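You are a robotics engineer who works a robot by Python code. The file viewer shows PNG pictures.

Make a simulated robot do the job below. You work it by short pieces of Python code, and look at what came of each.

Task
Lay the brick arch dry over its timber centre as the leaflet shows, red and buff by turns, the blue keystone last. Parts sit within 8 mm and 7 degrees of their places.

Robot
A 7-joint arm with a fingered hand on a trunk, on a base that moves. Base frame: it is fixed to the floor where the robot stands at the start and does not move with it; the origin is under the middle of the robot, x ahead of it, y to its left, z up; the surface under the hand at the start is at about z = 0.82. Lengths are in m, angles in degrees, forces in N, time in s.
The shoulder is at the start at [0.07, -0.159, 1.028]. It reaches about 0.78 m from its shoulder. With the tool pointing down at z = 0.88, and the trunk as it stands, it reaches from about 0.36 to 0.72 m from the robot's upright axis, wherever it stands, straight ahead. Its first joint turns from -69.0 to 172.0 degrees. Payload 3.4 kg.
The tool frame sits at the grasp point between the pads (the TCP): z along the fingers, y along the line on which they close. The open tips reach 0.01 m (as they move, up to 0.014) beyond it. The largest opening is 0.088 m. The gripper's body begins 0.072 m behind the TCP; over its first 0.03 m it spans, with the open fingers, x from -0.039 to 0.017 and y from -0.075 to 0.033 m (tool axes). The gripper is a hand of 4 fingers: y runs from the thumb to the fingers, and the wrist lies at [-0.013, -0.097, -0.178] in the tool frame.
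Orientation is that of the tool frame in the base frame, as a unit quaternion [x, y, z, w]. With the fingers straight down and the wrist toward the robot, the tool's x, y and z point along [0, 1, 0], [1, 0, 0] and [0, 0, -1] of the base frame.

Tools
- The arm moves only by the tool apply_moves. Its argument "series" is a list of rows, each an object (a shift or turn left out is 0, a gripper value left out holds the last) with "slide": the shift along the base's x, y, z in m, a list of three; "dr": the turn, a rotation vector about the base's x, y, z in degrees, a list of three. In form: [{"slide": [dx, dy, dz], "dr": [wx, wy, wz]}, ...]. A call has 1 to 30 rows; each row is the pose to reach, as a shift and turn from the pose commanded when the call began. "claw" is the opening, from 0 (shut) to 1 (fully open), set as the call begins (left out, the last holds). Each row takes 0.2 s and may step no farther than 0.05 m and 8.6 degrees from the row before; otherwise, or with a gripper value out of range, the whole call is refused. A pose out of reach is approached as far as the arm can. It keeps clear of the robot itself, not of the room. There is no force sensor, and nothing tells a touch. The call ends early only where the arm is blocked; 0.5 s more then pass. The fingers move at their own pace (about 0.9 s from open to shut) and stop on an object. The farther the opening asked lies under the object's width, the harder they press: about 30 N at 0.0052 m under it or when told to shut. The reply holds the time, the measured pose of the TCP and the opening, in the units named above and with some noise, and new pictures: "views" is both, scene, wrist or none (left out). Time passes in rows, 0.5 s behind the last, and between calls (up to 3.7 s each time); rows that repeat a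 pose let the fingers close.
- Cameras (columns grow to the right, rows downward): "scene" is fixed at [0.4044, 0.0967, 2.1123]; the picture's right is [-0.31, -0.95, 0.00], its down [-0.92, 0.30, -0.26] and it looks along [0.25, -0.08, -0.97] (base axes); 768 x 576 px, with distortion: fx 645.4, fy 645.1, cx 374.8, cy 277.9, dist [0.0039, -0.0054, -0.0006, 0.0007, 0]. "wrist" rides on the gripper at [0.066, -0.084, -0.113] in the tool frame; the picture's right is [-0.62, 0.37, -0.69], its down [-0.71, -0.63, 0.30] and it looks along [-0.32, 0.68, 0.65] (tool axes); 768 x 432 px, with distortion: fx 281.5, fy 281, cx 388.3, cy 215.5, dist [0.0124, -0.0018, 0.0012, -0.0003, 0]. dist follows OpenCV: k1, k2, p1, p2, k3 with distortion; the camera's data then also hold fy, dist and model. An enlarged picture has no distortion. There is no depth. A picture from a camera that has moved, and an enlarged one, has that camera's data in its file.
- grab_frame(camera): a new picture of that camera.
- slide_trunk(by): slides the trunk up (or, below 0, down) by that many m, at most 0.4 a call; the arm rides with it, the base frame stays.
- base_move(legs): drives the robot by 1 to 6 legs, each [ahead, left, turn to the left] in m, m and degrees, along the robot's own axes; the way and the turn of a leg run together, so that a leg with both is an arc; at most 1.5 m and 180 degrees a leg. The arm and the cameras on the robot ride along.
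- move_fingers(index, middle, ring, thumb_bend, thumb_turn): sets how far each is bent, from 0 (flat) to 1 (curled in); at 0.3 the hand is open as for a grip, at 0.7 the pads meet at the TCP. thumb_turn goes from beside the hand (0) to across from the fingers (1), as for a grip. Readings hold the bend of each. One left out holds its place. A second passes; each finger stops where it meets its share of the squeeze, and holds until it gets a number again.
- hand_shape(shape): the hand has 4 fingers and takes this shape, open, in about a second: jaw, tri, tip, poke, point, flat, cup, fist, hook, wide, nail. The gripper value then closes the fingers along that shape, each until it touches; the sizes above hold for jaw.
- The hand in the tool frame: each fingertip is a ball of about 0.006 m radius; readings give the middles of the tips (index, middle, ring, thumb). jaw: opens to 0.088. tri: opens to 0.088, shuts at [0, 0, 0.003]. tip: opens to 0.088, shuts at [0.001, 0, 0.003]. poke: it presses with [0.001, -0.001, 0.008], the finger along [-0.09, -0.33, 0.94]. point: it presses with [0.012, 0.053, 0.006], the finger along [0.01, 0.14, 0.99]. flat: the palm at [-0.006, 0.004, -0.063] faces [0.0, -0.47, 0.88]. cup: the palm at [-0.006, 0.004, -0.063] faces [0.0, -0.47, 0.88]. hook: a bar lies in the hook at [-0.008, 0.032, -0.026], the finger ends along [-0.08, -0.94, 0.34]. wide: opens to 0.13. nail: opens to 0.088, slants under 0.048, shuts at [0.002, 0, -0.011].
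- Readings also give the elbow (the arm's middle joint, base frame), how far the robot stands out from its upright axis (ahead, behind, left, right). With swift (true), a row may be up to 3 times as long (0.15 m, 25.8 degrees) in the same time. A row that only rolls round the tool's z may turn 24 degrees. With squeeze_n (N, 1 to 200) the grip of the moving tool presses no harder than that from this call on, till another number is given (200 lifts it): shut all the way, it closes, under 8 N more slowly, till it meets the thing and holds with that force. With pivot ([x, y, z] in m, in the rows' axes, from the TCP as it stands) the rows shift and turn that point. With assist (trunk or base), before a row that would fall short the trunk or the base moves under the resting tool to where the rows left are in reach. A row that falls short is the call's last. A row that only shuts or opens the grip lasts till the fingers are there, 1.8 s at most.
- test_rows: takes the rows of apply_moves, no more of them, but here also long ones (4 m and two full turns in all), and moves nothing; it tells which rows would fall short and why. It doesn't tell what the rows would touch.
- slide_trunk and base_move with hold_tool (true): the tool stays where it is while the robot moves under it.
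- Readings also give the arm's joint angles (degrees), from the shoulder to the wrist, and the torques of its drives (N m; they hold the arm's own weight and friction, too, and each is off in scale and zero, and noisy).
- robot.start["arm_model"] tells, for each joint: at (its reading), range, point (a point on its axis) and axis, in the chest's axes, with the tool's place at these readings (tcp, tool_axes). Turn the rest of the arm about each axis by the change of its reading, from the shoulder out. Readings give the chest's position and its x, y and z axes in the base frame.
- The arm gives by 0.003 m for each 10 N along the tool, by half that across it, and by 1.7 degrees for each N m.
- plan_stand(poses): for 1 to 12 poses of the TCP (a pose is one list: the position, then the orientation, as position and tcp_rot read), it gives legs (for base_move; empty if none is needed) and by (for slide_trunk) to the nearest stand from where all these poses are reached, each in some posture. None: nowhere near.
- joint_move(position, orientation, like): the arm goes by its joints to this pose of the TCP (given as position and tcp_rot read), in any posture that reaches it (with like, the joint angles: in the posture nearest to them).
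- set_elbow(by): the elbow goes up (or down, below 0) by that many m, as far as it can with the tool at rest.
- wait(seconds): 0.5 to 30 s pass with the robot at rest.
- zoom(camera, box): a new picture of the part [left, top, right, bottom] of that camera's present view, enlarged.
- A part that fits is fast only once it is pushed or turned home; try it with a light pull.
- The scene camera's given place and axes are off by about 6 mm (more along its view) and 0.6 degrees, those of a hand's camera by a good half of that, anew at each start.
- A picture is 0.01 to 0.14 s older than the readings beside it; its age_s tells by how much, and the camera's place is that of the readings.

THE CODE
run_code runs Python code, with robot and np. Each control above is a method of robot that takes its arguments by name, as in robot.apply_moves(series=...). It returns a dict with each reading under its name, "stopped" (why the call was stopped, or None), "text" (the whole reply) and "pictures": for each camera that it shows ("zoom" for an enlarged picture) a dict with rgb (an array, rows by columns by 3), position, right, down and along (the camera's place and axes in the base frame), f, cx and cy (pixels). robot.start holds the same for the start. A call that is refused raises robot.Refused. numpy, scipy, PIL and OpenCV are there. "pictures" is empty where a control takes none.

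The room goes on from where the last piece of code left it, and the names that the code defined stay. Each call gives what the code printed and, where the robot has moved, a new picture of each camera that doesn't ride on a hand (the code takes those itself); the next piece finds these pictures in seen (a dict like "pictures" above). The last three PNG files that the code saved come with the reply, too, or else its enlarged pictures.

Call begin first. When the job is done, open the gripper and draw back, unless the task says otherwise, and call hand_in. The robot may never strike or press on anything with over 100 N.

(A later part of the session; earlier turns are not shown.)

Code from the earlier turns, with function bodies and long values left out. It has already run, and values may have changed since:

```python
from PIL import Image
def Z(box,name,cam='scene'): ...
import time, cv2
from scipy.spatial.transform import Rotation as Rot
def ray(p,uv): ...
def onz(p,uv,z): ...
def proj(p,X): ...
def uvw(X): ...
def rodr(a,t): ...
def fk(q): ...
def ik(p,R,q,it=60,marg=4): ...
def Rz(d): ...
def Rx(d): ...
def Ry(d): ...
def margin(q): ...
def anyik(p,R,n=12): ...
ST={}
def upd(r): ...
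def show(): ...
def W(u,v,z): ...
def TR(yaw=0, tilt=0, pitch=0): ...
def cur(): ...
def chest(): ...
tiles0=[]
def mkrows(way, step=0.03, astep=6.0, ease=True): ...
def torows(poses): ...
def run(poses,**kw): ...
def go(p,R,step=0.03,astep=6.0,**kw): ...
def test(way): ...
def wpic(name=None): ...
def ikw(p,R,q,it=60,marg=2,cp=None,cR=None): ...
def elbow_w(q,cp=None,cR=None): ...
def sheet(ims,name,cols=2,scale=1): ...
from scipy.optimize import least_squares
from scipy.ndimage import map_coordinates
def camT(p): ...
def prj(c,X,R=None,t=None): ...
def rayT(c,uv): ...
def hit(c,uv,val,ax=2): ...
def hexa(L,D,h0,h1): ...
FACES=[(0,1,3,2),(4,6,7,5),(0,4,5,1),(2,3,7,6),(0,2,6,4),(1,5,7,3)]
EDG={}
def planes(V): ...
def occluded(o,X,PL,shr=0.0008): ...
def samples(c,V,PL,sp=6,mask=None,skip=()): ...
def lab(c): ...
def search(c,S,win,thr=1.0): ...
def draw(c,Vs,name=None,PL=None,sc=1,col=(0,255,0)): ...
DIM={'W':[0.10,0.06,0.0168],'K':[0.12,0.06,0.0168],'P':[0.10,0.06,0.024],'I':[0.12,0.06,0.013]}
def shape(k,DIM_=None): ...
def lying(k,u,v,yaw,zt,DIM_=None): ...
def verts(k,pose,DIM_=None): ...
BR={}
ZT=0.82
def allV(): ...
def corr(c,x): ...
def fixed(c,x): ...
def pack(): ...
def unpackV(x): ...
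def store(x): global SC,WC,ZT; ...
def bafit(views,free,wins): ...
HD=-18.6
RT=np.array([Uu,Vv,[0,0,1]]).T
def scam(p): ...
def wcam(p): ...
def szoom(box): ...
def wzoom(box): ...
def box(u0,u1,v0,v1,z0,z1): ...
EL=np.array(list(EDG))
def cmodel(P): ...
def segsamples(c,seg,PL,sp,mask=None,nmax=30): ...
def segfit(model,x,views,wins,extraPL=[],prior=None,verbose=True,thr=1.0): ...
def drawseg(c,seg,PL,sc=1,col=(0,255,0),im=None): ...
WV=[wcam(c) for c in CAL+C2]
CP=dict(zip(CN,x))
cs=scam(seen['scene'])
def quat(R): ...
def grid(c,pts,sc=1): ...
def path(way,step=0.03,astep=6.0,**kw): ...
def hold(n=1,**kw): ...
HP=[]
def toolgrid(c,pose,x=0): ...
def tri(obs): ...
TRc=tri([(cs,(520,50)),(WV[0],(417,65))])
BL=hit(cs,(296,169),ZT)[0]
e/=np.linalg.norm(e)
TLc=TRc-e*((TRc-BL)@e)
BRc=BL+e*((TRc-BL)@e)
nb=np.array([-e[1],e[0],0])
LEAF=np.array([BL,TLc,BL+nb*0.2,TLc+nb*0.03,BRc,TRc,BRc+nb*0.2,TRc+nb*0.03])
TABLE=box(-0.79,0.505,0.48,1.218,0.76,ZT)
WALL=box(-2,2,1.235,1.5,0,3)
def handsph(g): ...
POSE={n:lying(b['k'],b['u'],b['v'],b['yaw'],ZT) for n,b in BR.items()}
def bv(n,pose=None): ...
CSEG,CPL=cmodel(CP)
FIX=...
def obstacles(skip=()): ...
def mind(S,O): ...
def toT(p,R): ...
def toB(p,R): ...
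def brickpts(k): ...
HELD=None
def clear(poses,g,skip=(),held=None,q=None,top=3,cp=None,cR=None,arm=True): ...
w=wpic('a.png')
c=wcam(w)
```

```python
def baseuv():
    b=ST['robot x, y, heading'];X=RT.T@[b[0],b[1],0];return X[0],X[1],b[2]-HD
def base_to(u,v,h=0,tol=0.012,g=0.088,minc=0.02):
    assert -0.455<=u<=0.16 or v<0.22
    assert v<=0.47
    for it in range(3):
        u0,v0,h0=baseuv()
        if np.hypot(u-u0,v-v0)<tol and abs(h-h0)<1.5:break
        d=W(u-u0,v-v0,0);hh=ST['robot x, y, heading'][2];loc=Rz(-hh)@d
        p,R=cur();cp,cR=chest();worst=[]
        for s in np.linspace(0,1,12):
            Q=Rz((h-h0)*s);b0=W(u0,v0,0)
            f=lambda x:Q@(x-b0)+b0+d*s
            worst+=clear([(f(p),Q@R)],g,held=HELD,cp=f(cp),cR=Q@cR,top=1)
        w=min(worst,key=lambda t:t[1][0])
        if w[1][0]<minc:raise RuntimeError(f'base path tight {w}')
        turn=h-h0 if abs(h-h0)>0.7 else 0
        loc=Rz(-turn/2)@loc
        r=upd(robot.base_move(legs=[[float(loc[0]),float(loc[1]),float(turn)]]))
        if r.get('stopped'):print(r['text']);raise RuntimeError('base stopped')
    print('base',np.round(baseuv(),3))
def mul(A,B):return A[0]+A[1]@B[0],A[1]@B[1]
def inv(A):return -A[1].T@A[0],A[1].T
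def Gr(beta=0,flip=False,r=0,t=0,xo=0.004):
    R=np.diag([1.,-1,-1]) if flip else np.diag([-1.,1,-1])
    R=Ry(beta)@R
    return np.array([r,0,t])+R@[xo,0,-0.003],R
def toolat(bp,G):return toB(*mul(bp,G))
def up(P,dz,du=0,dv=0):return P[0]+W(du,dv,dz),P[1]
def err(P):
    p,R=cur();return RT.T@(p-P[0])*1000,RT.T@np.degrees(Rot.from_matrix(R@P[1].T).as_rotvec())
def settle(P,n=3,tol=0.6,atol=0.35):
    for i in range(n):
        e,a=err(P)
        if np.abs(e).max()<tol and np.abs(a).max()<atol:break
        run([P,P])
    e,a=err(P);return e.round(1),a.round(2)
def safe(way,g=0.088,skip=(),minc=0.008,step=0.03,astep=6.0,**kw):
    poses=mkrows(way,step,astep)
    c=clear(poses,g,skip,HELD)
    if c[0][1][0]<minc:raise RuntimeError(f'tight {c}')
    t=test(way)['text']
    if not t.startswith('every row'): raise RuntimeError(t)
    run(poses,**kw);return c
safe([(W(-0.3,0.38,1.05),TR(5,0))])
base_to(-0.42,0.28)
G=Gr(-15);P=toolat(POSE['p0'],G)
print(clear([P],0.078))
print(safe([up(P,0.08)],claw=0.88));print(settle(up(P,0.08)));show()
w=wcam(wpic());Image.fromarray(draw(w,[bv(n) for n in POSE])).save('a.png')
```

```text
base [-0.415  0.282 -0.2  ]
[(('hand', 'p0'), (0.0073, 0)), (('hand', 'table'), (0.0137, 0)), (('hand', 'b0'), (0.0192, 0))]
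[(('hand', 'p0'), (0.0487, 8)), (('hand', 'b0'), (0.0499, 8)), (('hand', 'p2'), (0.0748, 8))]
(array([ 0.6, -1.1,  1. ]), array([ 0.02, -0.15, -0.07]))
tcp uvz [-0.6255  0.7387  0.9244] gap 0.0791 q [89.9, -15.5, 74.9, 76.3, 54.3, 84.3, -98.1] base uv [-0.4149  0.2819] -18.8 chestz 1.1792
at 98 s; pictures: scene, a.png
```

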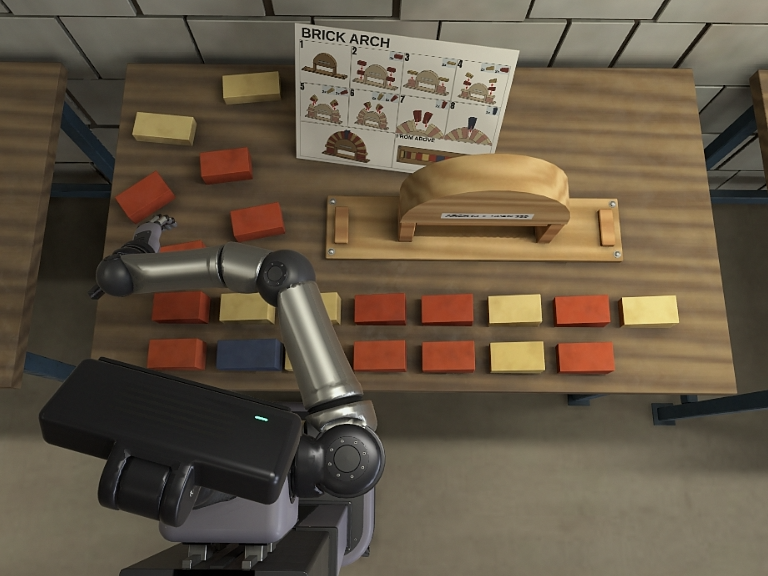

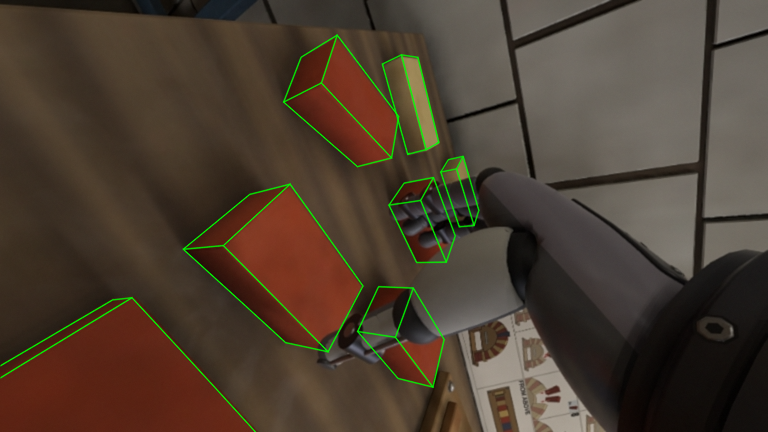

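```python
def along(P,d):return P[0]-P[1][:,2]*d,P[1]
print(safe([along(P,0.04)],g=0.079,minc=0.003));print(settle(along(P,0.04),2))
print(safe([P],g=0.079,minc=0.003,step=0.012));print(settle(P))
tq0=np.array(ST['joint torques'])
w0=wcam(wpic())
hold(6,claw=0.0);print(ST['finger_gap'],ST['fingertips'],ST['bend'],err(P))
w1=wcam(wpic());Pg=cur()
run(mkrows([up(P,0.06)],0.012));print(err(up(P,0.06)),ST['finger_gap'],ST['fingertips'],tq0,ST['joint torques'])
w2=wcam(wpic())
H0=mul(inv(toT(*Pg)),POSE['p0'])
sheet([draw(w0,[bv('p0')]),draw(w1,[bv('p0')]),draw(w2,[bv('p0',mul(toT(*cur()),H0))]),w2['rgb']],'a.png')
```

```text
[(('hand', 'p0'), (0.0114, 1)), (('hand', 'b0'), (0.0192, 1)), (('hand', 'table'), (0.0523, 1))]
(array([ 0.6, -0.1,  0.5]), array([-0.04,  0.02,  0.01]))
[(('hand', 'p0'), (0.0075, 4)), (('hand', 'table'), (0.0137, 4)), (('hand', 'b0'), (0.0176, 1))]
(array([-1.1,  1.3,  2. ]), array([-0.04,  0.02,  0.01]))
0.0427 [[0.0046, 0.0301, 0.0026], [-0.0086, 0.0308, 0.0026], [-0.022, 0.0309, 0.0], [-0.0002, -0.0317, 0.0021]] [0.48, 0.48, 0.48, 0.51, 0.99] (array([-1.0806,  1.826 ,  1.6022]), array([-0.0878,  0.158 ,  0.0835]))
(array([ 2.4398, -1.7373, -0.0978]), array([-0.1182, -0.3492,  0.0663])) 0.0413 [[0.0046, 0.0301, 0.0026], [-0.0086, 0.0308, 0.0026], [-0.0229, 0.0302, 0.0004], [-0.0002, -0.0317, 0.0021]] [ 9.73 -1.17  4.41 -0.42 -0.26  0.   -0.01] [12.22, 0.39, 6.02, -0.74, -0.74, 0.24, 0.03]
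at 109 s; pictures: scene, a.png
```

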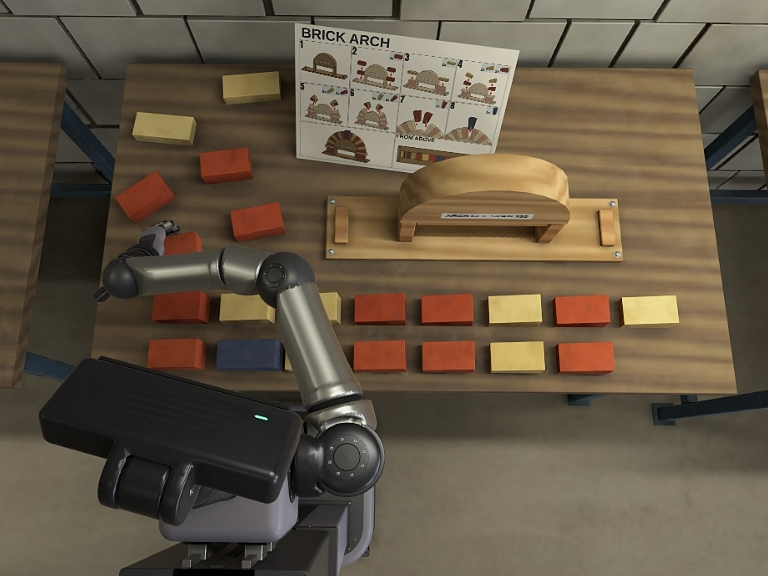

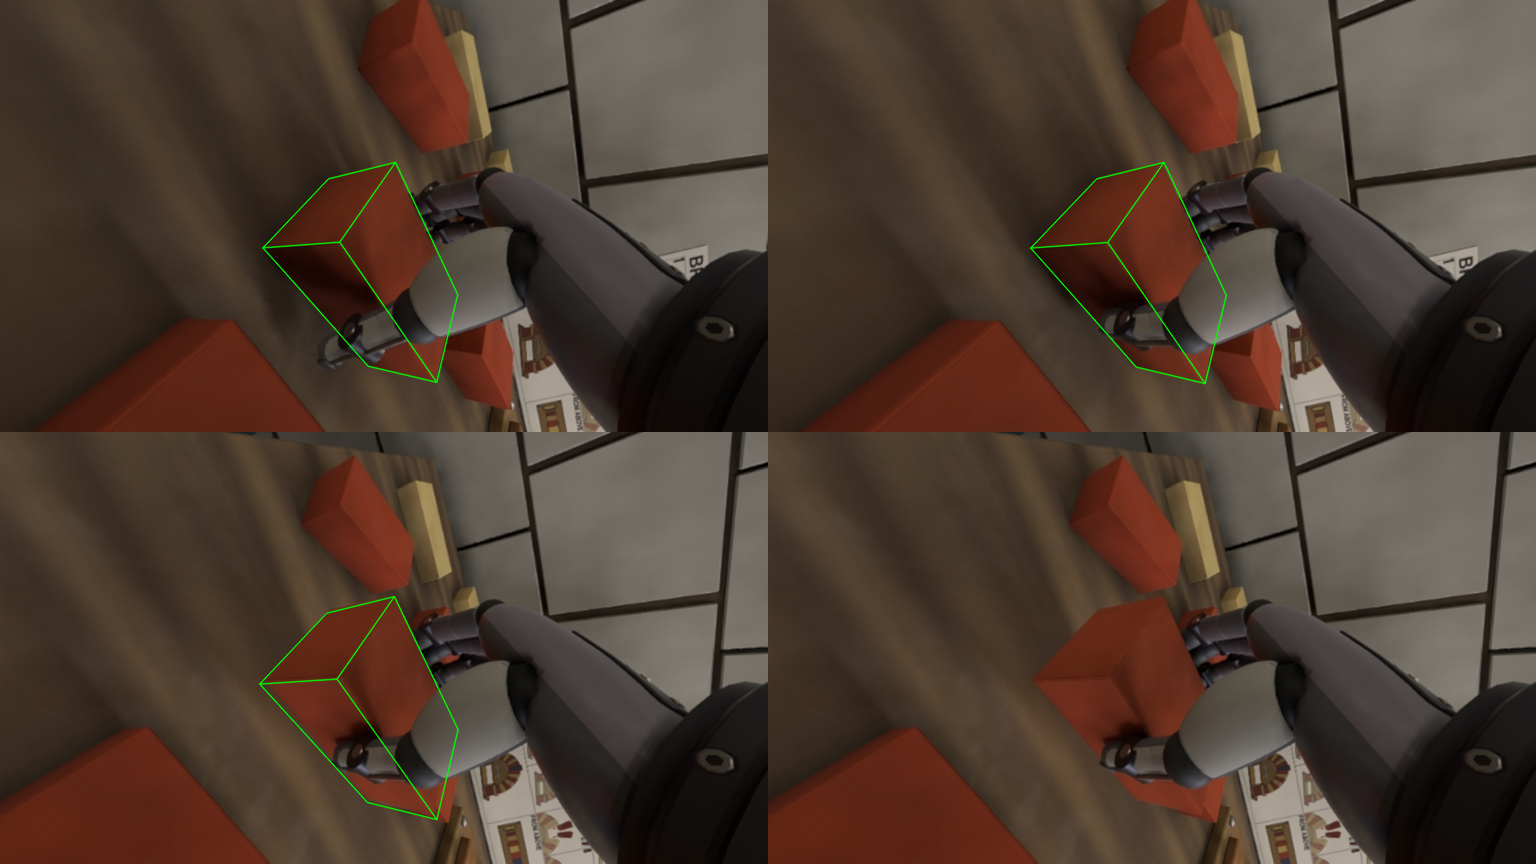

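```python
HPOLY=np.array([(328,312),(348,298),(392,294),(412,258),(436,238),(424,228),(408,200),(415,180),(485,160),(560,180),(680,255),(768,235),(768,432),(590,432),(520,318),(440,354),(400,353),(375,352),(335,346)],float)
W0=WV[0]
def polymask(c,poly):
    # poly given in the plain wrist picture
    d=rayT(W0,poly)@W0['R'];q=prj(c,c['t']+d@c['R'].T)
    m=np.zeros(c['rgb'].shape[:2],np.uint8);cv2.fillPoly(m,[q.round().astype(np.int32)],1);return m>0
def wviews(closed=True):
    vs=[wcam(wpic()),wzoom([190,110,510,432])]
    for c in vs:c['mask']=polymask(c,HPOLY) if closed else polymask(c,OPOLY)
    vs[1]['sp']=10
    return vs
OPOLY=np.array([(385,195),(430,172),(485,160),(560,180),(680,255),(768,235),(768,432),(590,432),(520,315),(440,350),(385,375),(315,392),(305,355),(340,312),(392,290),(420,255),(412,235),(390,220)],float)
def pert(bp,x):return bp[0]+x[:3],Rot.from_rotvec(x[3:]*10).as_matrix()@bp[1]
def fitbrick(n,bp,views,wins=(12,8,5,3,3),others=True,verbose=True,prior=None):
    def model(x):
        V=bv(n,pert(bp,x));return V[EL],[planes(V)]
    ex=list(obstacles((n,'table','wall')).values()) if others else []
    x=segfit(model,np.zeros(6),views,wins,ex,prior=prior if prior is not None else 0.005,verbose=verbose,thr=0.5)
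    return pert(bp,x)
def dpose(A,B):return ((A[0]-B[0])*1000).round(1),np.degrees(Rot.from_matrix(A[1]@B[1].T).as_rotvec()).round(2)
vs=wviews();print(vs[1]['rgb'].shape,vs[1]['f'])
bp0=mul(toT(*cur()),H0)
bp=fitbrick('p0',bp0,vs[1:],(22,14,8,5,3,3));print(dpose(bp,bp0))
bp2=fitbrick('p0',bp,vs[:1],(3,3));print(dpose(bp2,bp0))
HELD=('p0',mul(inv(toT(*cur())),bp))
Image.fromarray(draw(vs[1],[bv('p0',bp)])).save('a.png')
Pt=up(P,0.08)
run(mkrows([Pt],0.01))
for i in range(6):
    print(err(Pt),ST['joint angles']);run([Pt,Pt])
for i in range(3):
    upd(robot.wait(seconds=1));print('w',err(Pt),ST['joint angles'])
```

```text
(435, 768, 3) 382.2
fit n,med [(79, 0.26)]
(array([-0.5,  1.5,  0.7]), array([0.57, 0.32, 0.12]))
fit n,med [(74, 0.33)]
(array([-0.4,  1.5,  0.4]), array([0.25, 0.38, 0.29]))
(array([ 0.6955, -0.003 , -0.7978]), array([ 0.2847,  0.0914, -0.0334])) [90.3, -15.4, 74.3, 76.6, 54.4, 83.6, -97.4]
(array([-1.2984,  0.5921, -0.2978]), array([-0.2378, -0.1317, -0.1066])) [90.3, -15.9, 74.6, 75.4, 55.1, 83.7, -98.6]
(array([-0.6632, -0.3548,  0.7022]), array([ 0.0158, -0.147 , -0.0743])) [90.5, -15.7, 74.5, 76.1, 54.8, 83.8, -97.9]
(array([ 0.5752, -2.1537,  0.1022]), array([ 0.2257, -0.2682, -0.1371])) [90.4, -15.6, 74.3, 76.4, 54.7, 83.8, -97.7]
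(array([-0.2294,  2.7455, -0.7978]), array([-0.065 ,  0.4245,  0.0169])) [90.3, -15.3, 74.4, 76.3, 54.5, 83.2, -97.7]
(array([-0.4454,  0.8791,  0.5022]), array([-0.0182,  0.0212, -0.1506])) [90.4, -15.5, 74.4, 76.4, 54.8, 83.7, -97.8]
w (array([ 0.917 , -0.034 ,  0.0022]), array([ 0.0188, -0.052 ,  0.3414])) [90.6, -15.1, 74.4, 77.0, 54.8, 83.5, -97.9]
w (array([ 0.917 , -0.034 ,  0.0022]), array([ 0.0188, -0.052 ,  0.3414])) [90.6, -15.1, 74.4, 77.0, 54.8, 83.5, -97.9]
w (array([ 0.917 , -0.034 ,  0.0022]), array([ 0.0188, -0.052 ,  0.3414])) [90.6, -15.1, 74.4, 77.0, 54.8, 83.5, -97.9]
at 116 s; pictures: scene, a.png
```

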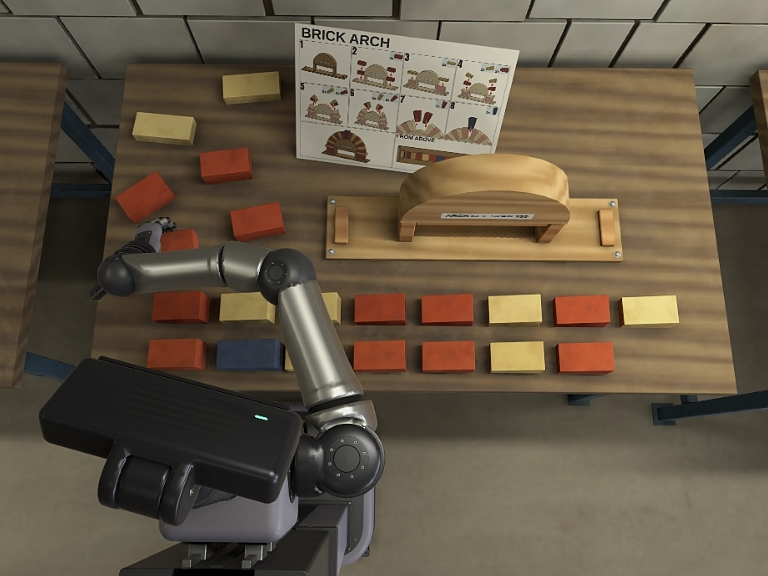

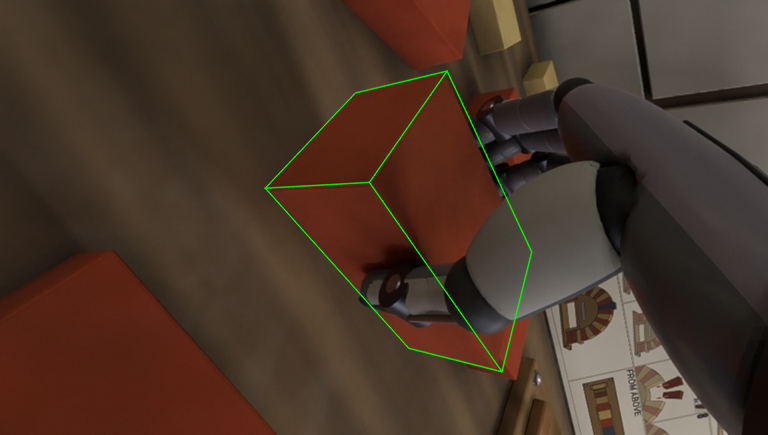

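```python
def nudge(P,gain=1.0):
    p,R=cur();row={'slide':[float(x) for x in gain*(P[0]-p)],'dr':[float(x) for x in gain*np.degrees(Rot.from_matrix(P[1]@R.T).as_rotvec())]}
    r=upd(robot.apply_moves(series=[row]))
    if r.get('stopped'):raise RuntimeError(r['text'])
def rest(s=0.7):upd(robot.wait(seconds=s))
def e_(P):
    e,a=err(P);return f'{e.round(1)} {a.round(2)}'
for dz in(0.07,0.085,0.075):
    Pt=up(P,dz);run(mkrows([Pt],0.006));print('arr',e_(Pt));rest();print('rest',e_(Pt));rest();print('rest',e_(Pt))
    for i in range(3):
        nudge(Pt,0.8);a=e_(Pt);rest();print('  ',a,'|',e_(Pt))
```

```text
arr [-0.5 -1.6  0.5] [-0.03  0.01 -0.08]
rest [-0.2 -1.4  0.2] [-0.08 -0.09 -0.09]
rest [-0.2 -1.4  0.3] [-0.08 -0.09 -0.09]
   [-0.3 -0.2  0.4] [-0.08 -0.09 -0.09] | [-0.3 -0.2  0.3] [-0.08 -0.09 -0.09]
   [-0.3 -0.1  0.3] [-0.08 -0.09 -0.09] | [-0.2 -0.1  0.3] [-0.08 -0.09 -0.09]
   [-0.2 -0.1  0.3] [-0.08 -0.09 -0.09] | [-0.3  0.1  0. ] [-0.08 -0.09 -0.09]
arr [ 0.4 -1.7 -0.7] [ 0.32  0.61 -0.09]
rest [ 0.3 -1.6 -0.5] [ 0.32  0.61 -0.09]
rest [ 0.2 -1.6 -0.5] [ 0.32  0.61 -0.09]
   [ 0.6  1.8 -1. ] [0.22 0.07 0.45] | [ 0.4  1.7 -1.1] [0.22 0.07 0.45]
   [-0.2  0.8  0.4] [-0.14  0.06  0.07] | [-0.3  0.4  0.2] [-0.33  0.19 -0.02]
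   [ 0.4  0.2 -0.5] [ 0.   -0.4  -0.08] | [ 0.4 -0.3 -0.9] [ 0.   -0.4  -0.08]
arr [-0.3 -0.   0.7] [-0.02  0.27  0.02]
rest [-0.3 -0.1  0.4] [-0.02  0.27  0.02]
rest [-0.2 -0.1  0.5] [0.02 0.11 0.02]
   [-0.3 -0.   0.5] [0.02 0.11 0.02] | [-0.3  0.1  0.2] [-0.02  0.27  0.02]
   [-0.3  1.3  0.8] [-0.04 -0.25 -0.08] | [-0.2  1.2  0.5] [-0.08 -0.34 -0.25]
   [ 0.6 -0.8 -0.2] [ 0.34  0.19 -0.02] | [ 0.9 -0.6 -0.2] [ 0.34  0.19 -0.02]
at 135 s; pictures: scene
```

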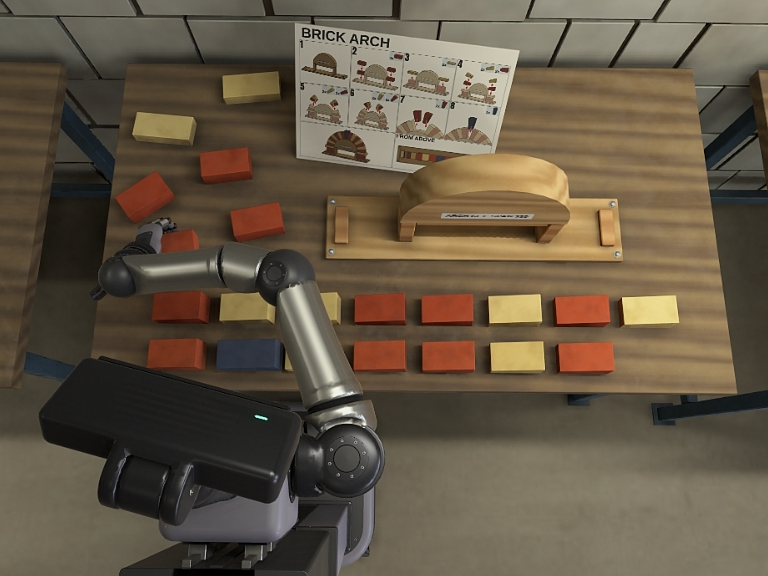

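```python
REF=None
def ref():return REF if REF is not None else cur()
def blend(A,B,k):
    return A[0]+k*(B[0]-A[0]),Rot.from_rotvec(k*Rot.from_matrix(B[1]@A[1].T).as_rotvec()).as_matrix()@A[1]
def torows(poses):
    p0,R0=ref()
    return [{'slide':[float(x) for x in (p-p0)],'dr':[float(x) for x in np.degrees(Rot.from_matrix(R@R0.T).as_rotvec())]} for p,R in poses]
def mkrows(way,step=0.03,astep=6.0,ease=True):
    p0,R0=ref();out=[]
    for (p1,R1) in way:
        rv=Rot.from_matrix(R1@R0.T).as_rotvec();ang=np.degrees(np.linalg.norm(rv));d=np.linalg.norm(p1-p0)
        n=max(1,int(np.ceil(max(d/step,ang/astep)*(1.3 if ease else 1))))
        for k in range(1,n+1):
            s=k/n
            if ease: s=0.5*s+0.5*(3*s*s-2*s**3)
            out.append((p0+(p1-p0)*s,Rot.from_rotvec(rv*s).as_matrix()@R0))
        p0,R0=p1,R1
    return out
def run(poses,k=0.5,**kw):
    global REF
    i=0;r=None
    while i<len(poses):
        R0=ref()[1];j=i
        while j<len(poses) and j-i<30 and np.degrees(Rot.from_matrix(poses[j][1]@R0.T).magnitude())<120: j+=1
        r=upd(robot.apply_moves(series=torows(poses[i:j]),**kw));i=j
        e=np.linalg.norm(cur()[0]-poses[j-1][0])
        if r.get('stopped') or e>0.008 or 'out of reach' in r['text']:
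            REF=None;print(r['text']);raise RuntimeError('stopped or off by %.3f'%e)
        REF=blend(poses[j-1],cur(),k)
    return r
def settle(P,n=4,tol=0.8,atol=0.4):
    for i in range(n):
        e,a=err(P)
        if np.abs(e).max()<tol and np.abs(a).max()<atol:break
        run([P],k=0.6)
    return e_(P)
_b=base_to
def base_to(*a,**k):
    global REF
    REF=None;_b(*a,**k);REF=None
def trunk_to(z):
    global REF
    upd(robot.slide_trunk(by=float(z-ST['chest position'][2])));REF=None
UC,VC=CP['uc'],0.8185;ZP=ZT+CP['Tp'];ZS=CP['zs']
def target(side,what):
    s=1 if side=='R' else -1
    if what=='P1':return np.array([UC+s*0.2108,VC,ZP+0.0225]),np.eye(3)
    if what=='P2':return np.array([UC+s*0.2108,VC,ZP+0.0675]),np.eye(3)
    if what=='I':return np.array([UC+s*0.2232,VC,ZP+0.105]),np.eye(3)
    if what=='K':return np.array([UC,VC,ZS+0.1593+0.06]),Ry(-90)
    ph=6+12*what;rm=0.1593+0.0502
    return np.array([UC+s*rm*np.cos(np.radians(ph)),VC,ZS+rm*np.sin(np.radians(ph))]),(np.eye(3) if s>0 else Rz(180))@Ry(-ph)
def toolfor(bp):return toB(*mul(bp,inv(HELD[1])))
def sh(bp,du=0,dv=0,dz=0):return bp[0]+[du,dv,dz],bp[1]
T=target('L','P1')
print(safe([up(cur(),0.05),toolfor(sh(T,-0.02,-0.03,0.12)),toolfor(sh(T,-0.012,0,0.025))],g=0.055,minc=0.005))
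print(settle(toolfor(sh(T,-0.012,0,0.025))));rest();show()
vs=wviews();bp0=mul(toT(*cur()),HELD[1]);bp=fitbrick('p0',bp0,vs,(6,4,3,3));print(dpose(bp,bp0))
def overlay(c,extra=[]):
    Vs=[bv(n) for n in POSE if not(HELD and n==HELD[0])]+extra
    PL=CPL+[planes(V) for V in Vs]
    return drawseg(c,np.vstack([CSEG]+[V[EL] for V in Vs]),PL)
sheet([overlay(c,[bv('p0',bp)]) for c in vs],'a.png')
```

```text
[(('brick', 'stopL'), (0.0131, 24)), (('brick', 'legL'), (0.0142, 24)), (('brick', 'centre'), (0.0147, 22))]
[ 0.7 -0.5  0.6] [ 0.11 -0.12  0.01]
tcp uvz [-0.2403  0.8186  0.8867] gap 0.0415 q [92.8, 48.5, 65.7, 106.1, 42.8, 65.4, -110.0] base uv [-0.4149  0.2819] -18.8 chestz 1.1756
fit n,med [(73, 0.41), (83, 0.4)]
(array([-0.3, -2.3, -0.5]), array([ 0.25,  0.79, -0.7 ]))
at 144 s; pictures: scene, a.png
```

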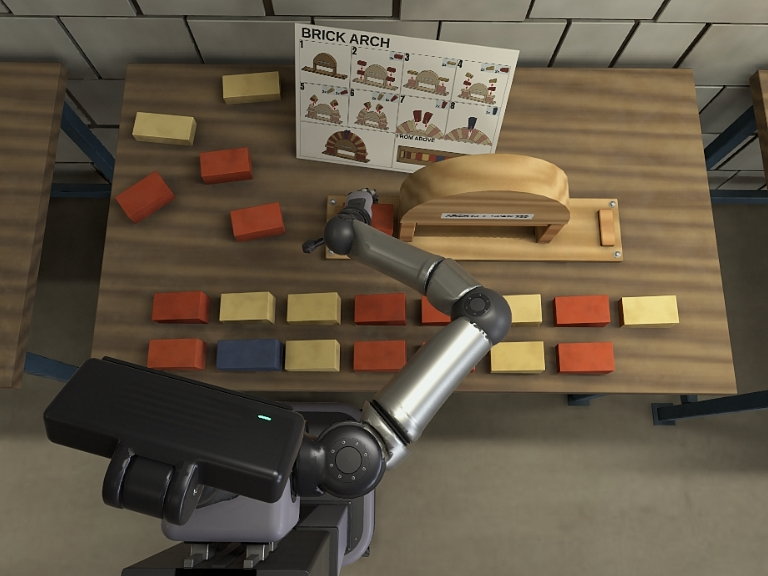

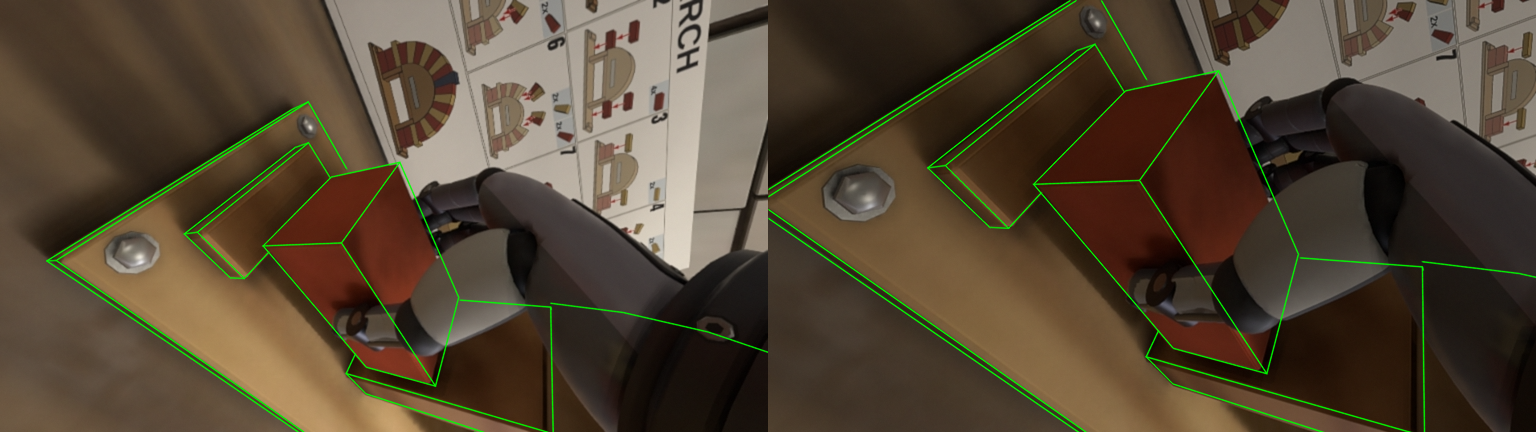

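```python
def chroma(c):
    if 'chr' not in c:
        I=cv2.GaussianBlur(c['rgb'].astype(np.float32),(0,0),0.8)+2;c['chr']=I/I.sum(2,keepdims=True)
    return c['chr']
def bsearch(c,S,win,cen,col,thr=0.5,sig=0.035):
    L=lab(c);C=chroma(c);o=np.arange(-win-3,win+3.01,0.5)
    sg=np.sign(((S[:,3:5]-cen)*S[:,5:7]).sum(1))[:,None];n=S[:,5:7]*sg
    nx,ny=n[:,:1],n[:,1:];prof=0;pc=0
    for tt in(-2,-1,0,1,2):
        X=S[:,3:4]+o*nx+tt*ny;Y=S[:,4:5]+o*ny-tt*nx
        prof=prof+np.stack([map_coordinates(L[...,k],[Y,X],order=1,mode='nearest') for k in range(3)],-1)/5
        pc=pc+np.stack([map_coordinates(C[...,k],[Y,X],order=1,mode='nearest') for k in range(3)],-1)/5
    g=np.zeros(prof.shape[:2]);g[:,1:-1]=np.linalg.norm(prof[:,2:]-prof[:,:-2],axis=2)
    mem=np.exp(-0.5*(np.linalg.norm(pc-col,axis=2)/sig)**2)
    mi=np.zeros_like(g);mi[:,5:]=mem[:,:-5];mo=np.zeros_like(g);mo[:,:-5]=mem[:,5:]
    sil=S[:,7:8]>0
    wgt=np.where(sil,mi,mi*mo)
    pk=np.zeros_like(g,bool);pk[:,5:-5]=(g[:,5:-5]>=g[:,4:-6])&(g[:,5:-5]>=g[:,6:-4])
    gs=np.sqrt(g)*wgt*np.exp(-0.5*(o/(win*0.9))**2)*pk*np.where(sil,1.3-mo,1)
    k=np.clip(np.argmax(gs,1),1,g.shape[1]-2);i=np.arange(len(S))
    a,b,cc=g[i,k-1],g[i,k],g[i,k+1];den=a-2*b+cc
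    off=o[k]+0.5*np.where(den<-1e-6,0.5*(a-cc)/np.minimum(den,-1e-6),0)
    ok=(b>thr)&pk[i,k]&(wgt[i,k]>0.25)
    return S[:,3:5]+off[:,None]*n,ok,b
def brickcol(c,V,PL):
    N,D=planes(V);X=[]
    for fi,f in enumerate(FACES):
        if N[fi]@c['t']-D[fi]>0:
            for s in np.linspace(.2,.8,6):
                for t in np.linspace(.2,.8,6):X.append((V[f[0]]*(1-s)+V[f[1]]*s)*(1-t)+(V[f[3]]*(1-s)+V[f[2]]*s)*t)
    X=np.array(X);uv=prj(c,X).round().astype(int);h,w=c['rgb'].shape[:2]
    ok=(uv[:,0]>=0)&(uv[:,0]<w)&(uv[:,1]>=0)&(uv[:,1]<h)&~occluded(c['t'],X,PL)
    uv=uv[ok]
    if c.get('mask') is not None:uv=uv[~c['mask'][uv[:,1],uv[:,0]]]
    if len(uv)<5:return None
    ch=chroma(c)[uv[:,1],uv[:,0]];ch=ch[ch.max(1)>0.38]
    return np.median(ch,0) if len(ch)>3 else None
def fitbrick(n,bp,views,wins=(12,8,5,3,3),verbose=True,prior=(.004,.004,.004,.005,.005,.005),skip=()):
    ex=list(obstacles((n,'table','wall')+tuple(skip)).values());x=np.zeros(6);prior=np.array(prior)
    for win in wins:
        V=bv(n,pert(bp,x));obs=[]
        for c in views:
            col=brickcol(c,V,ex)
            if col is None:continue
            S=samples(c,V,ex+[planes(V)],c.get('sp',6),c.get('mask'))
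            if len(S):
                m,ok,g=bsearch(c,S,win,prj(c,V.mean(0))[0],col);obs.append((c,np.c_[S,m][ok]))
        if not obs:print('no view');return bp
        def res(y,per=False):
            V=bv(n,pert(bp,y));out=[]
            for c,O in obs:
                a,b=O[:,0].astype(int),O[:,1].astype(int);X=V[a]+O[:,2:3]*(V[b]-V[a])
                out.append(((prj(c,X)-O[:,8:10])*O[:,5:7]).sum(1)*c.get('w',1)*np.where(O[:,7]>0,1,0.7))
            return out if per else np.r_[np.concatenate(out),y/prior]
        s=least_squares(res,x,loss='cauchy',f_scale=max(0.7,win/5),max_nfev=12,x_scale=0.001);x=s.x
    sd=np.sqrt(np.diag(np.linalg.inv(s.jac.T@s.jac)))*1.5
    if verbose:print(' fit',n,[(len(o),float(np.median(np.abs(o)).round(2))) for o in res(x,True) if len(o)],'sd',(sd[:3]*1000).round(1),np.degrees(sd[3:]*10).round(1))
    return pert(bp,x)
bp=fitbrick('p0',bp0,vs,(8,5,3,3));print(dpose(bp,bp0))
print(dpose(fitbrick('p0',bp0,vs[:1],(8,5,3,3)),bp0))
def camoff(vs,wins=(5,3,3)):
    # apparent shift of the fixed timber as the wrist camera sees it
    ex=[planes(bv(n)) for n in POSE if not(HELD and n==HELD[0])]
    if HELD:ex.append(planes(bv(HELD[0],mul(toT(*cur()),HELD[1]))))
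    def model(x):
        return CSEG+x,CPL
    return segfit(model,np.zeros(3),vs,wins,ex,prior=0.003)*1000
print(camoff(vs))
sheet([overlay(c,[bv('p0',bp)]) for c in vs],'a.png')
```

```text
fit p0 [(90, 0.27), (63, 0.31)] sd [0.3 0.4 0.6] [0.4 0.3 0.2]
(array([ 0.7, -0.8, -3.2]), array([ 0.02,  1.75, -0.51]))
 fit p0 [(94, 0.32)] sd [0.4 0.4 0.9] [0.6 0.5 0.3]
(array([-0.1, -2. , -1.3]), array([ 0.3 ,  0.96, -0.87]))
fit n,med [(154, 0.68), (166, 0.59)]
[-0.626  -1.9963  4.6351]
at 144 s; pictures: a.png
```

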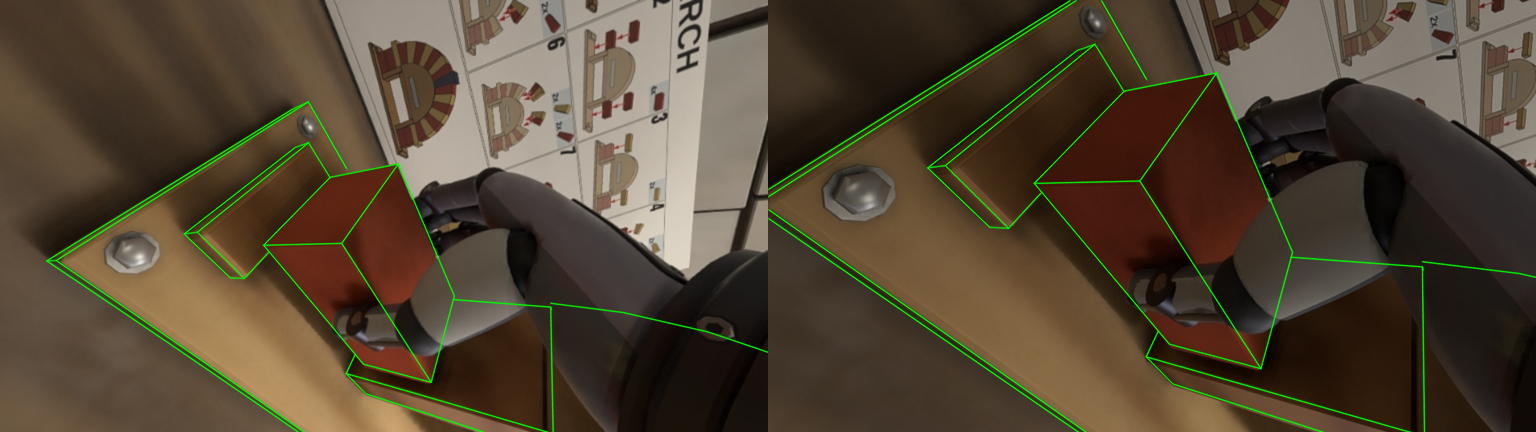

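```python
z1=wzoom([250,150,410,270]);z2=wzoom([330,290,490,410])
def bright(im,g=2.0):return np.clip(255*(im/255.*g)**0.8,0,255).astype(np.uint8)
for z in(z1,z2):z['rgb']=bright(z['rgb'])
sheet([z1['rgb'],draw(z1,[bv('p0',bp0)]),z2['rgb'],draw(z2,[bv('p0',bp0)])],'a.png')
print(ST['fingertips'],ST['joint angles'])
cp,cR=chest();pp,RR,_,_=fk(ST['joint angles']);print(RT.T@(cp+cR@pp-cur()[0]))
```

```text
[[0.0046, 0.0301, 0.0026], [-0.008, 0.0294, 0.0027], [-0.0231, 0.0303, 0.0016], [-0.0005, -0.0319, 0.0036]] [92.8, 48.5, 65.7, 106.1, 42.8, 65.4, -110.0]
[ 0.0005 -0.0006  0.0005]
at 144 s; pictures: a.png
```

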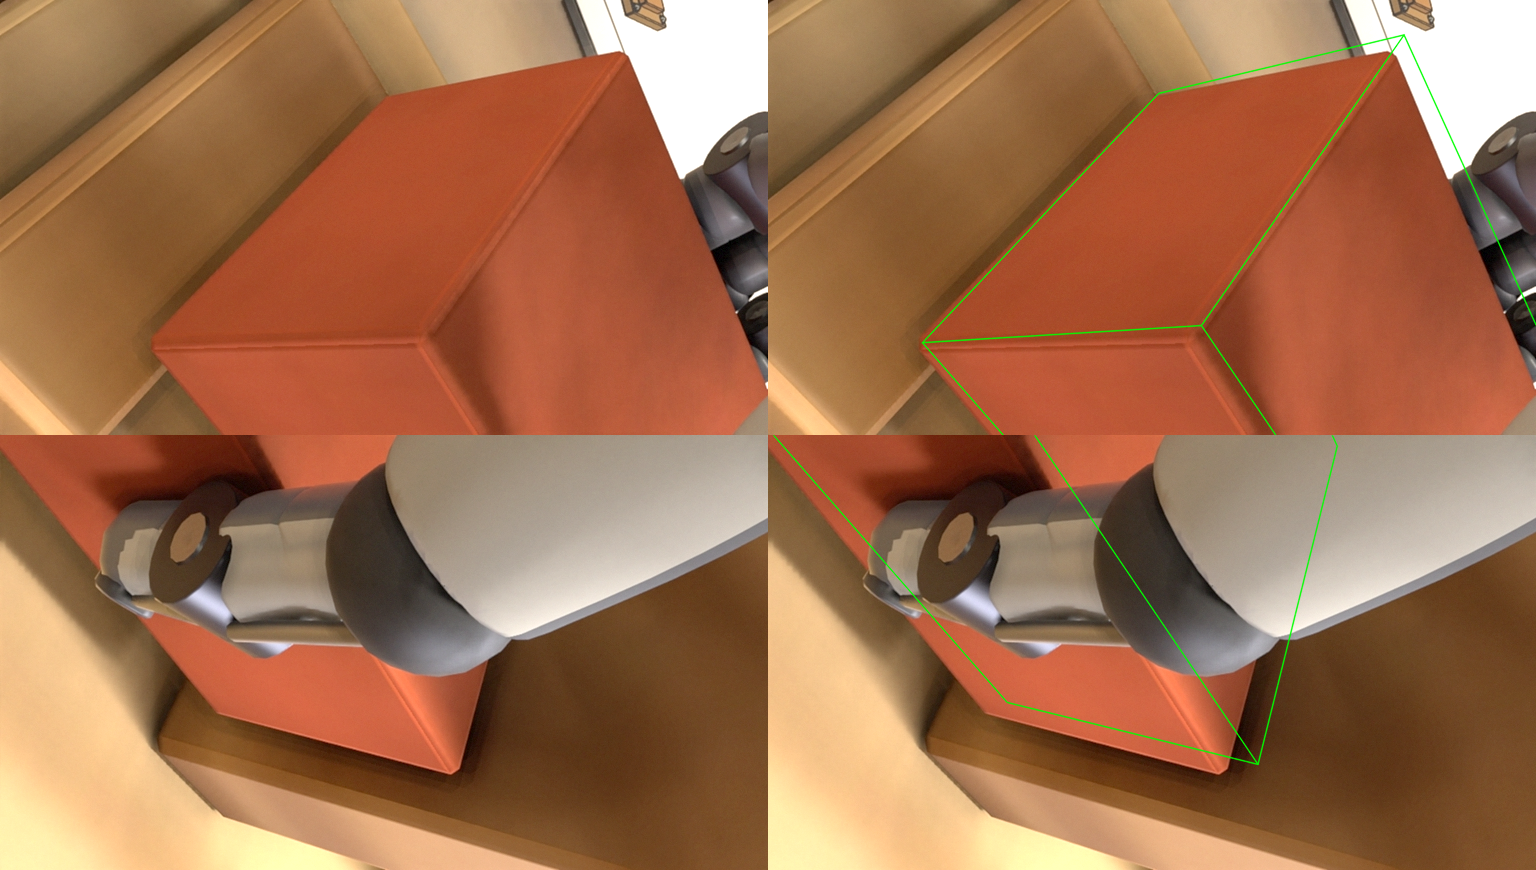

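```python
CH=0.001
EF=np.zeros((8,8,2),int)
for (a_,b_),fs in EDG.items():EF[a_,b_]=fs
def edgepts(V,O,o,ch=None):
    ch=CH if ch is None else ch
    N,D=planes(V);a,b=O[:,0].astype(int),O[:,1].astype(int);X=V[a]+O[:,2:3]*(V[b]-V[a])
    n1,n2=N[EF[a,b,0]],N[EF[a,b,1]];d=o-X;v1=(n1*d).sum(1);v2=(n2*d).sum(1)
    sw=(v2>v1)[:,None];nA=np.where(sw,n2,n1);nB=np.where(sw,n1,n2)
    off=np.where(((v1+v2)>0)[:,None],nA,nB)
    off=np.where(O[:,7:8]>0,off,(n1+n2)/2)
    return X-ch*off
# refit sizes with chamfer on the start tiles and wrist views
TLc=[scam(t) for t in tiles0];POSE0={n:lying(b['k'],b['u'],b['v'],b['yaw'],ZT) for n,b in BR.items()}
for c in TLc:c['sp']=14
def dimfit(k,ns):
    x=np.r_[DIM[k],np.zeros(3*len(ns))]
    def VV(y):
        D_={k:y[:3]};return [verts(k,lying(k,BR[n]['u']+y[3+3*i],BR[n]['v']+y[4+3*i],BR[n]['yaw']+100*y[5+3*i],ZT,D_),D_) for i,n in enumerate(ns)]
    PL=[planes(verts(BR[n]['k'],POSE0[n])) for n in POSE0]+CPL
    for win in(4,3):
        obs=[]
        for i,V in enumerate(VV(x)):
            for c in TLc:
                S=samples(c,V,PL,14);S=S[S[:,7]>0]
                if len(S):
                    m,ok,g=search(c,S,win);obs.append((i,c,np.c_[S,m][ok]))
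        def res(y):
            Vs=VV(y);return np.concatenate([((prj(c,edgepts(Vs[i],O,c['t']))-O[:,8:10])*O[:,5:7]).sum(1) for i,c,O in obs]+[(y[2:3]-DIM[k][2])/0.0005])
        s=least_squares(res,x,loss='cauchy',x_scale=0.001,max_nfev=10);x=s.x
    print(k,x[:3],np.median(np.abs(s.fun)),x[3:].reshape(-1,3).mean(0));return x
for CH in(0,0.001):
    dimfit('W',['b0','b2','b4','b6','f0','f3','f6']);dimfit('P',['p0','p1','p2','p3']);dimfit('I',['i0','i1']);dimfit('K',['key'])
```

```text
W [0.101  0.0554 0.0169] 0.14748567850184477 [ 0.     -0.0001 -0.0004]
P [0.1016 0.0552 0.0217] 0.06366331222307345 [ 0.0001 -0.0002 -0.0001]
I [0.1248 0.0549 0.0148] 0.0737820429049468 [ 0.0002 -0.0003 -0.0002]
K [0.1206 0.0554 0.0174] 0.10350708330729463 [ 0.0001 -0.     -0.0001]
W [0.1012 0.0556 0.0174] 0.16109432278253066 [-0.0001 -0.0002 -0.0002]
P [0.1019 0.0559 0.0219] 0.07508948355260887 [ 0.0001 -0.0003  0.    ]
I [0.1252 0.0558 0.015 ] 0.10849542101979347 [ 0.0002 -0.0004  0.0002]
K [0.1217 0.0559 0.0169] 0.08197618082860161 [-0.0002  0.0001 -0.    ]
at 144 s; pictures: none, as the robot has not moved
```

```python
CH=0.0008
DIM.update(W=[0.1008,0.0554,0.0169],P=[0.1014,0.0554,0.0222],I=[0.1248,0.0554,0.015],K=[0.121,0.0554,0.0169])
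POSE={n:lying(b['k'],b['u'],b['v'],b['yaw'],ZT) for n,b in BR.items()}
def fitbrick(n,bp,views,wins=(12,8,5,3,3),verbose=True,prior=(.004,.004,.004,.005,.005,.005),skip=(),extra=[]):
    ex=list(obstacles((n,'table','wall')+tuple(skip)).values())+extra;x=np.zeros(6);prior=np.array(prior)
    for win in wins:
        V=bv(n,pert(bp,x));obs=[]
        for c in views:
            col=brickcol(c,V,ex)
            if col is None:continue
            S=samples(c,V,ex+[planes(V)],c.get('sp',6),c.get('mask'))
            if len(S):
                m,ok,g=bsearch(c,S,win,prj(c,V.mean(0))[0],col)
                if ok.any():obs.append((c,np.c_[S,m][ok]))
        if not obs:print('no view');return bp
        def res(y,per=False):
            V=bv(n,pert(bp,y));out=[]
            for c,O in obs:
                out.append(((prj(c,edgepts(V,O,c['t']))-O[:,8:10])*O[:,5:7]).sum(1)*c.get('w',1)*np.where(O[:,7]>0,1,0.35))
            return out if per else np.r_[np.concatenate(out),y/prior]
        s=least_squares(res,x,loss='cauchy',f_scale=max(0.8,win/4),max_nfev=12,x_scale=0.001);x=s.x
    sd=np.sqrt(np.diag(np.linalg.inv(s.jac.T@s.jac)))*1.5
    if verbose:print(' fit',n,[(len(o),float(np.median(np.abs(o)).round(2))) for o in res(x,True) if len(o)],'sd',(sd[:3]*1000).round(1),np.degrees(sd[3:]*10).round(1))
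    return pert(bp,x)
def bviews(V,closed=True):
    c=wcam(wpic());poly=HPOLY if closed else OPOLY;c['mask']=polymask(c,poly)
    q=prj(c,V);x0,y0=np.clip(q.min(0)-14,0,[767,431]);x1,y1=np.clip(q.max(0)+14,0,[767,431])
    w=max(x1-x0,(y1-y0+16)/2*16/9,160);h=w*9/16;xm=np.clip((x0+x1)/2,w/2,768-w/2);out=[]
    for ym in([y0+h/2,y1-h/2] if h<y1-y0 else [(y0+y1)/2]):
        ym=np.clip(ym,h/2,432-h/2);z=wzoom([xm-w/2,ym-h/2,xm+w/2,ym+h/2]);z['mask']=polymask(z,poly);z['sp']=12;out.append(z)
    return c,out
def robotmask(c,g=0.06,q=None):
    pt,Rt=toT(*cur());H=handsph(g);cp,cR=chest();Pj=(fk(ST['joint angles'])[2]@cR.T+cp)@RT;s=np.linspace(0,1,14)[:,None]
    S=np.vstack([np.c_[H[:,:3]@Rt.T+pt,H[:,3]+0.003],np.c_[np.vstack([Pj[3]*(1-s)+Pj[5]*s,Pj[1]*(1-s)+Pj[3]*s]),np.r_[np.linspace(.055,.04,14),np.full(14,.06)]]])
    m=np.zeros(c['rgb'].shape[:2],np.uint8);uv=prj(c,S[:,:3]);dep=((S[:,:3]-c['t'])@c['R'])[:,2]
    for p,r,d in zip(uv,S[:,3],dep):cv2.circle(m,tuple(p.round().astype(int)),int(r*c['f']/d*1.05)+1,1,-1)
    return m>0
def sview(X,w=128):
    p=prj(cs,X)[0];x=int(np.clip(p[0]-w/2,0,768-w));y=int(np.clip(p[1]-w*3/8,0,576-w*3/4))
    z=szoom([x,y,x+w,y+w*3//4]);z['mask']=robotmask(z);z['sp']=10;return z
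c,zs_=bviews(bv('p0',bp0))
b1=fitbrick('p0',bp0,[c],(8,5));b2=fitbrick('p0',b1,zs_,(8,5,3,3));print(dpose(b2,bp0))
sv=sview(b2[0]);b3=fitbrick('p0',b2,[sv],(6,4,3),prior=(.004,.004,.0002,.0002,.0002,.005));print('scene-wrist',dpose(b3,b2))
print('brick vs target',dpose(b2,T))
sheet([draw(z,[bv('p0',b2)]) for z in [sv]+zs_],'a.png',3,0.66)
print(camoff([c]))
```

```text
fit p0 [(99, 0.23)] sd [0.3 0.3 0.5] [0.7 0.4 0.3]
 fit p0 [(85, 0.31), (56, 0.22)] sd [0.1 0.1 0.2] [0.2 0.1 0.1]
(array([ 0.1, -1.8, -2.4]), array([ 0.75,  1.44, -1.15]))
 fit p0 [(19, 0.29)] sd [0.2 0.6 0.3] [0.2 0.2 0.8]
scene-wrist (array([0.4, 1.3, 0. ]), array([ 0.  , -0.  , -0.04]))
brick vs target (array([-11.3,  -2.2,  23.2]), array([ 0.87,  1.31, -1.14]))
fit n,med [(156, 0.59)]
[-0.7637 -1.9975  5.6004]
at 144 s; pictures: a.png
```

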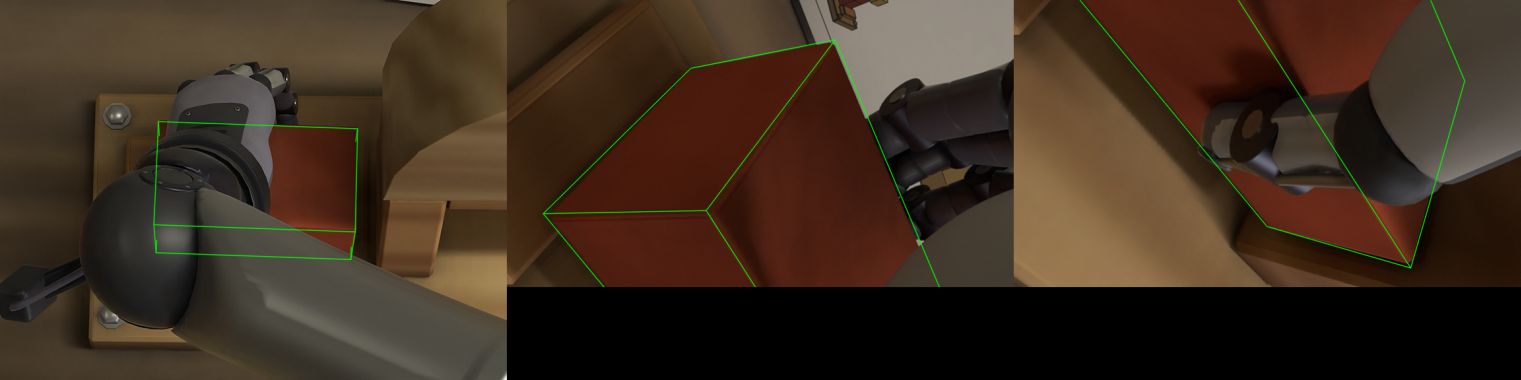

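```python
def measure(verbose=False,wins=(10,6,4)):
    global HELD
    n=HELD[0];bp0=mul(toT(*cur()),HELD[1])
    c,zs=bviews(bv(n,bp0))
    b1=fitbrick(n,bp0,[c],wins,verbose=False);b2=fitbrick(n,b1,zs,(8,5,3,3),verbose=verbose)
    d=dpose(b2,bp0);HELD=(n,mul(inv(toT(*cur())),b2));globals()['LASTV']=(c,zs,b2)
    return b2,d
def fmt(d):return f'{d[0]} {d[1]}'
def step_to(bp,T,step=0.006,n=3,**kw):
    P=toolfor(bp);run(mkrows([P],step,2.5));s=settle(P,n,**kw);rest(0.5)
    b,d=measure();print('arm err',s,'| slip',fmt(d),'| brick-target',fmt(dpose(b,T)));return b
HELD=('p0',mul(inv(toT(*cur())),b2))
step_to(sh(T,0,0,0.018),T)
b=step_to(sh(T,0,0,0.007),T)
sv=sview(b[0]);sheet([overlay(sv,[bv('p0',b)]),overlay(LASTV[0],[bv('p0',b)])],'a.png')
```

```text
arm err [ 0.1  0.5 -0.5] [ 0.24 -0.18 -0.17] | slip [-2.7 -0.4  0.9] [-1.26 -0.07 -0.06] | brick-target [-2.2 -0.1 18.5] [-1.02 -0.25 -0.23]
arm err [-0.3  0.3  0.3] [ 0.3  -0.09  0.22] | slip [ 2.6  2.  -1.9] [-0.07  0.55 -0.2 ] | brick-target [1.9 2.5 5.6] [ 0.19  0.36 -0.09]
at 148 s; pictures: scene, a.png
```

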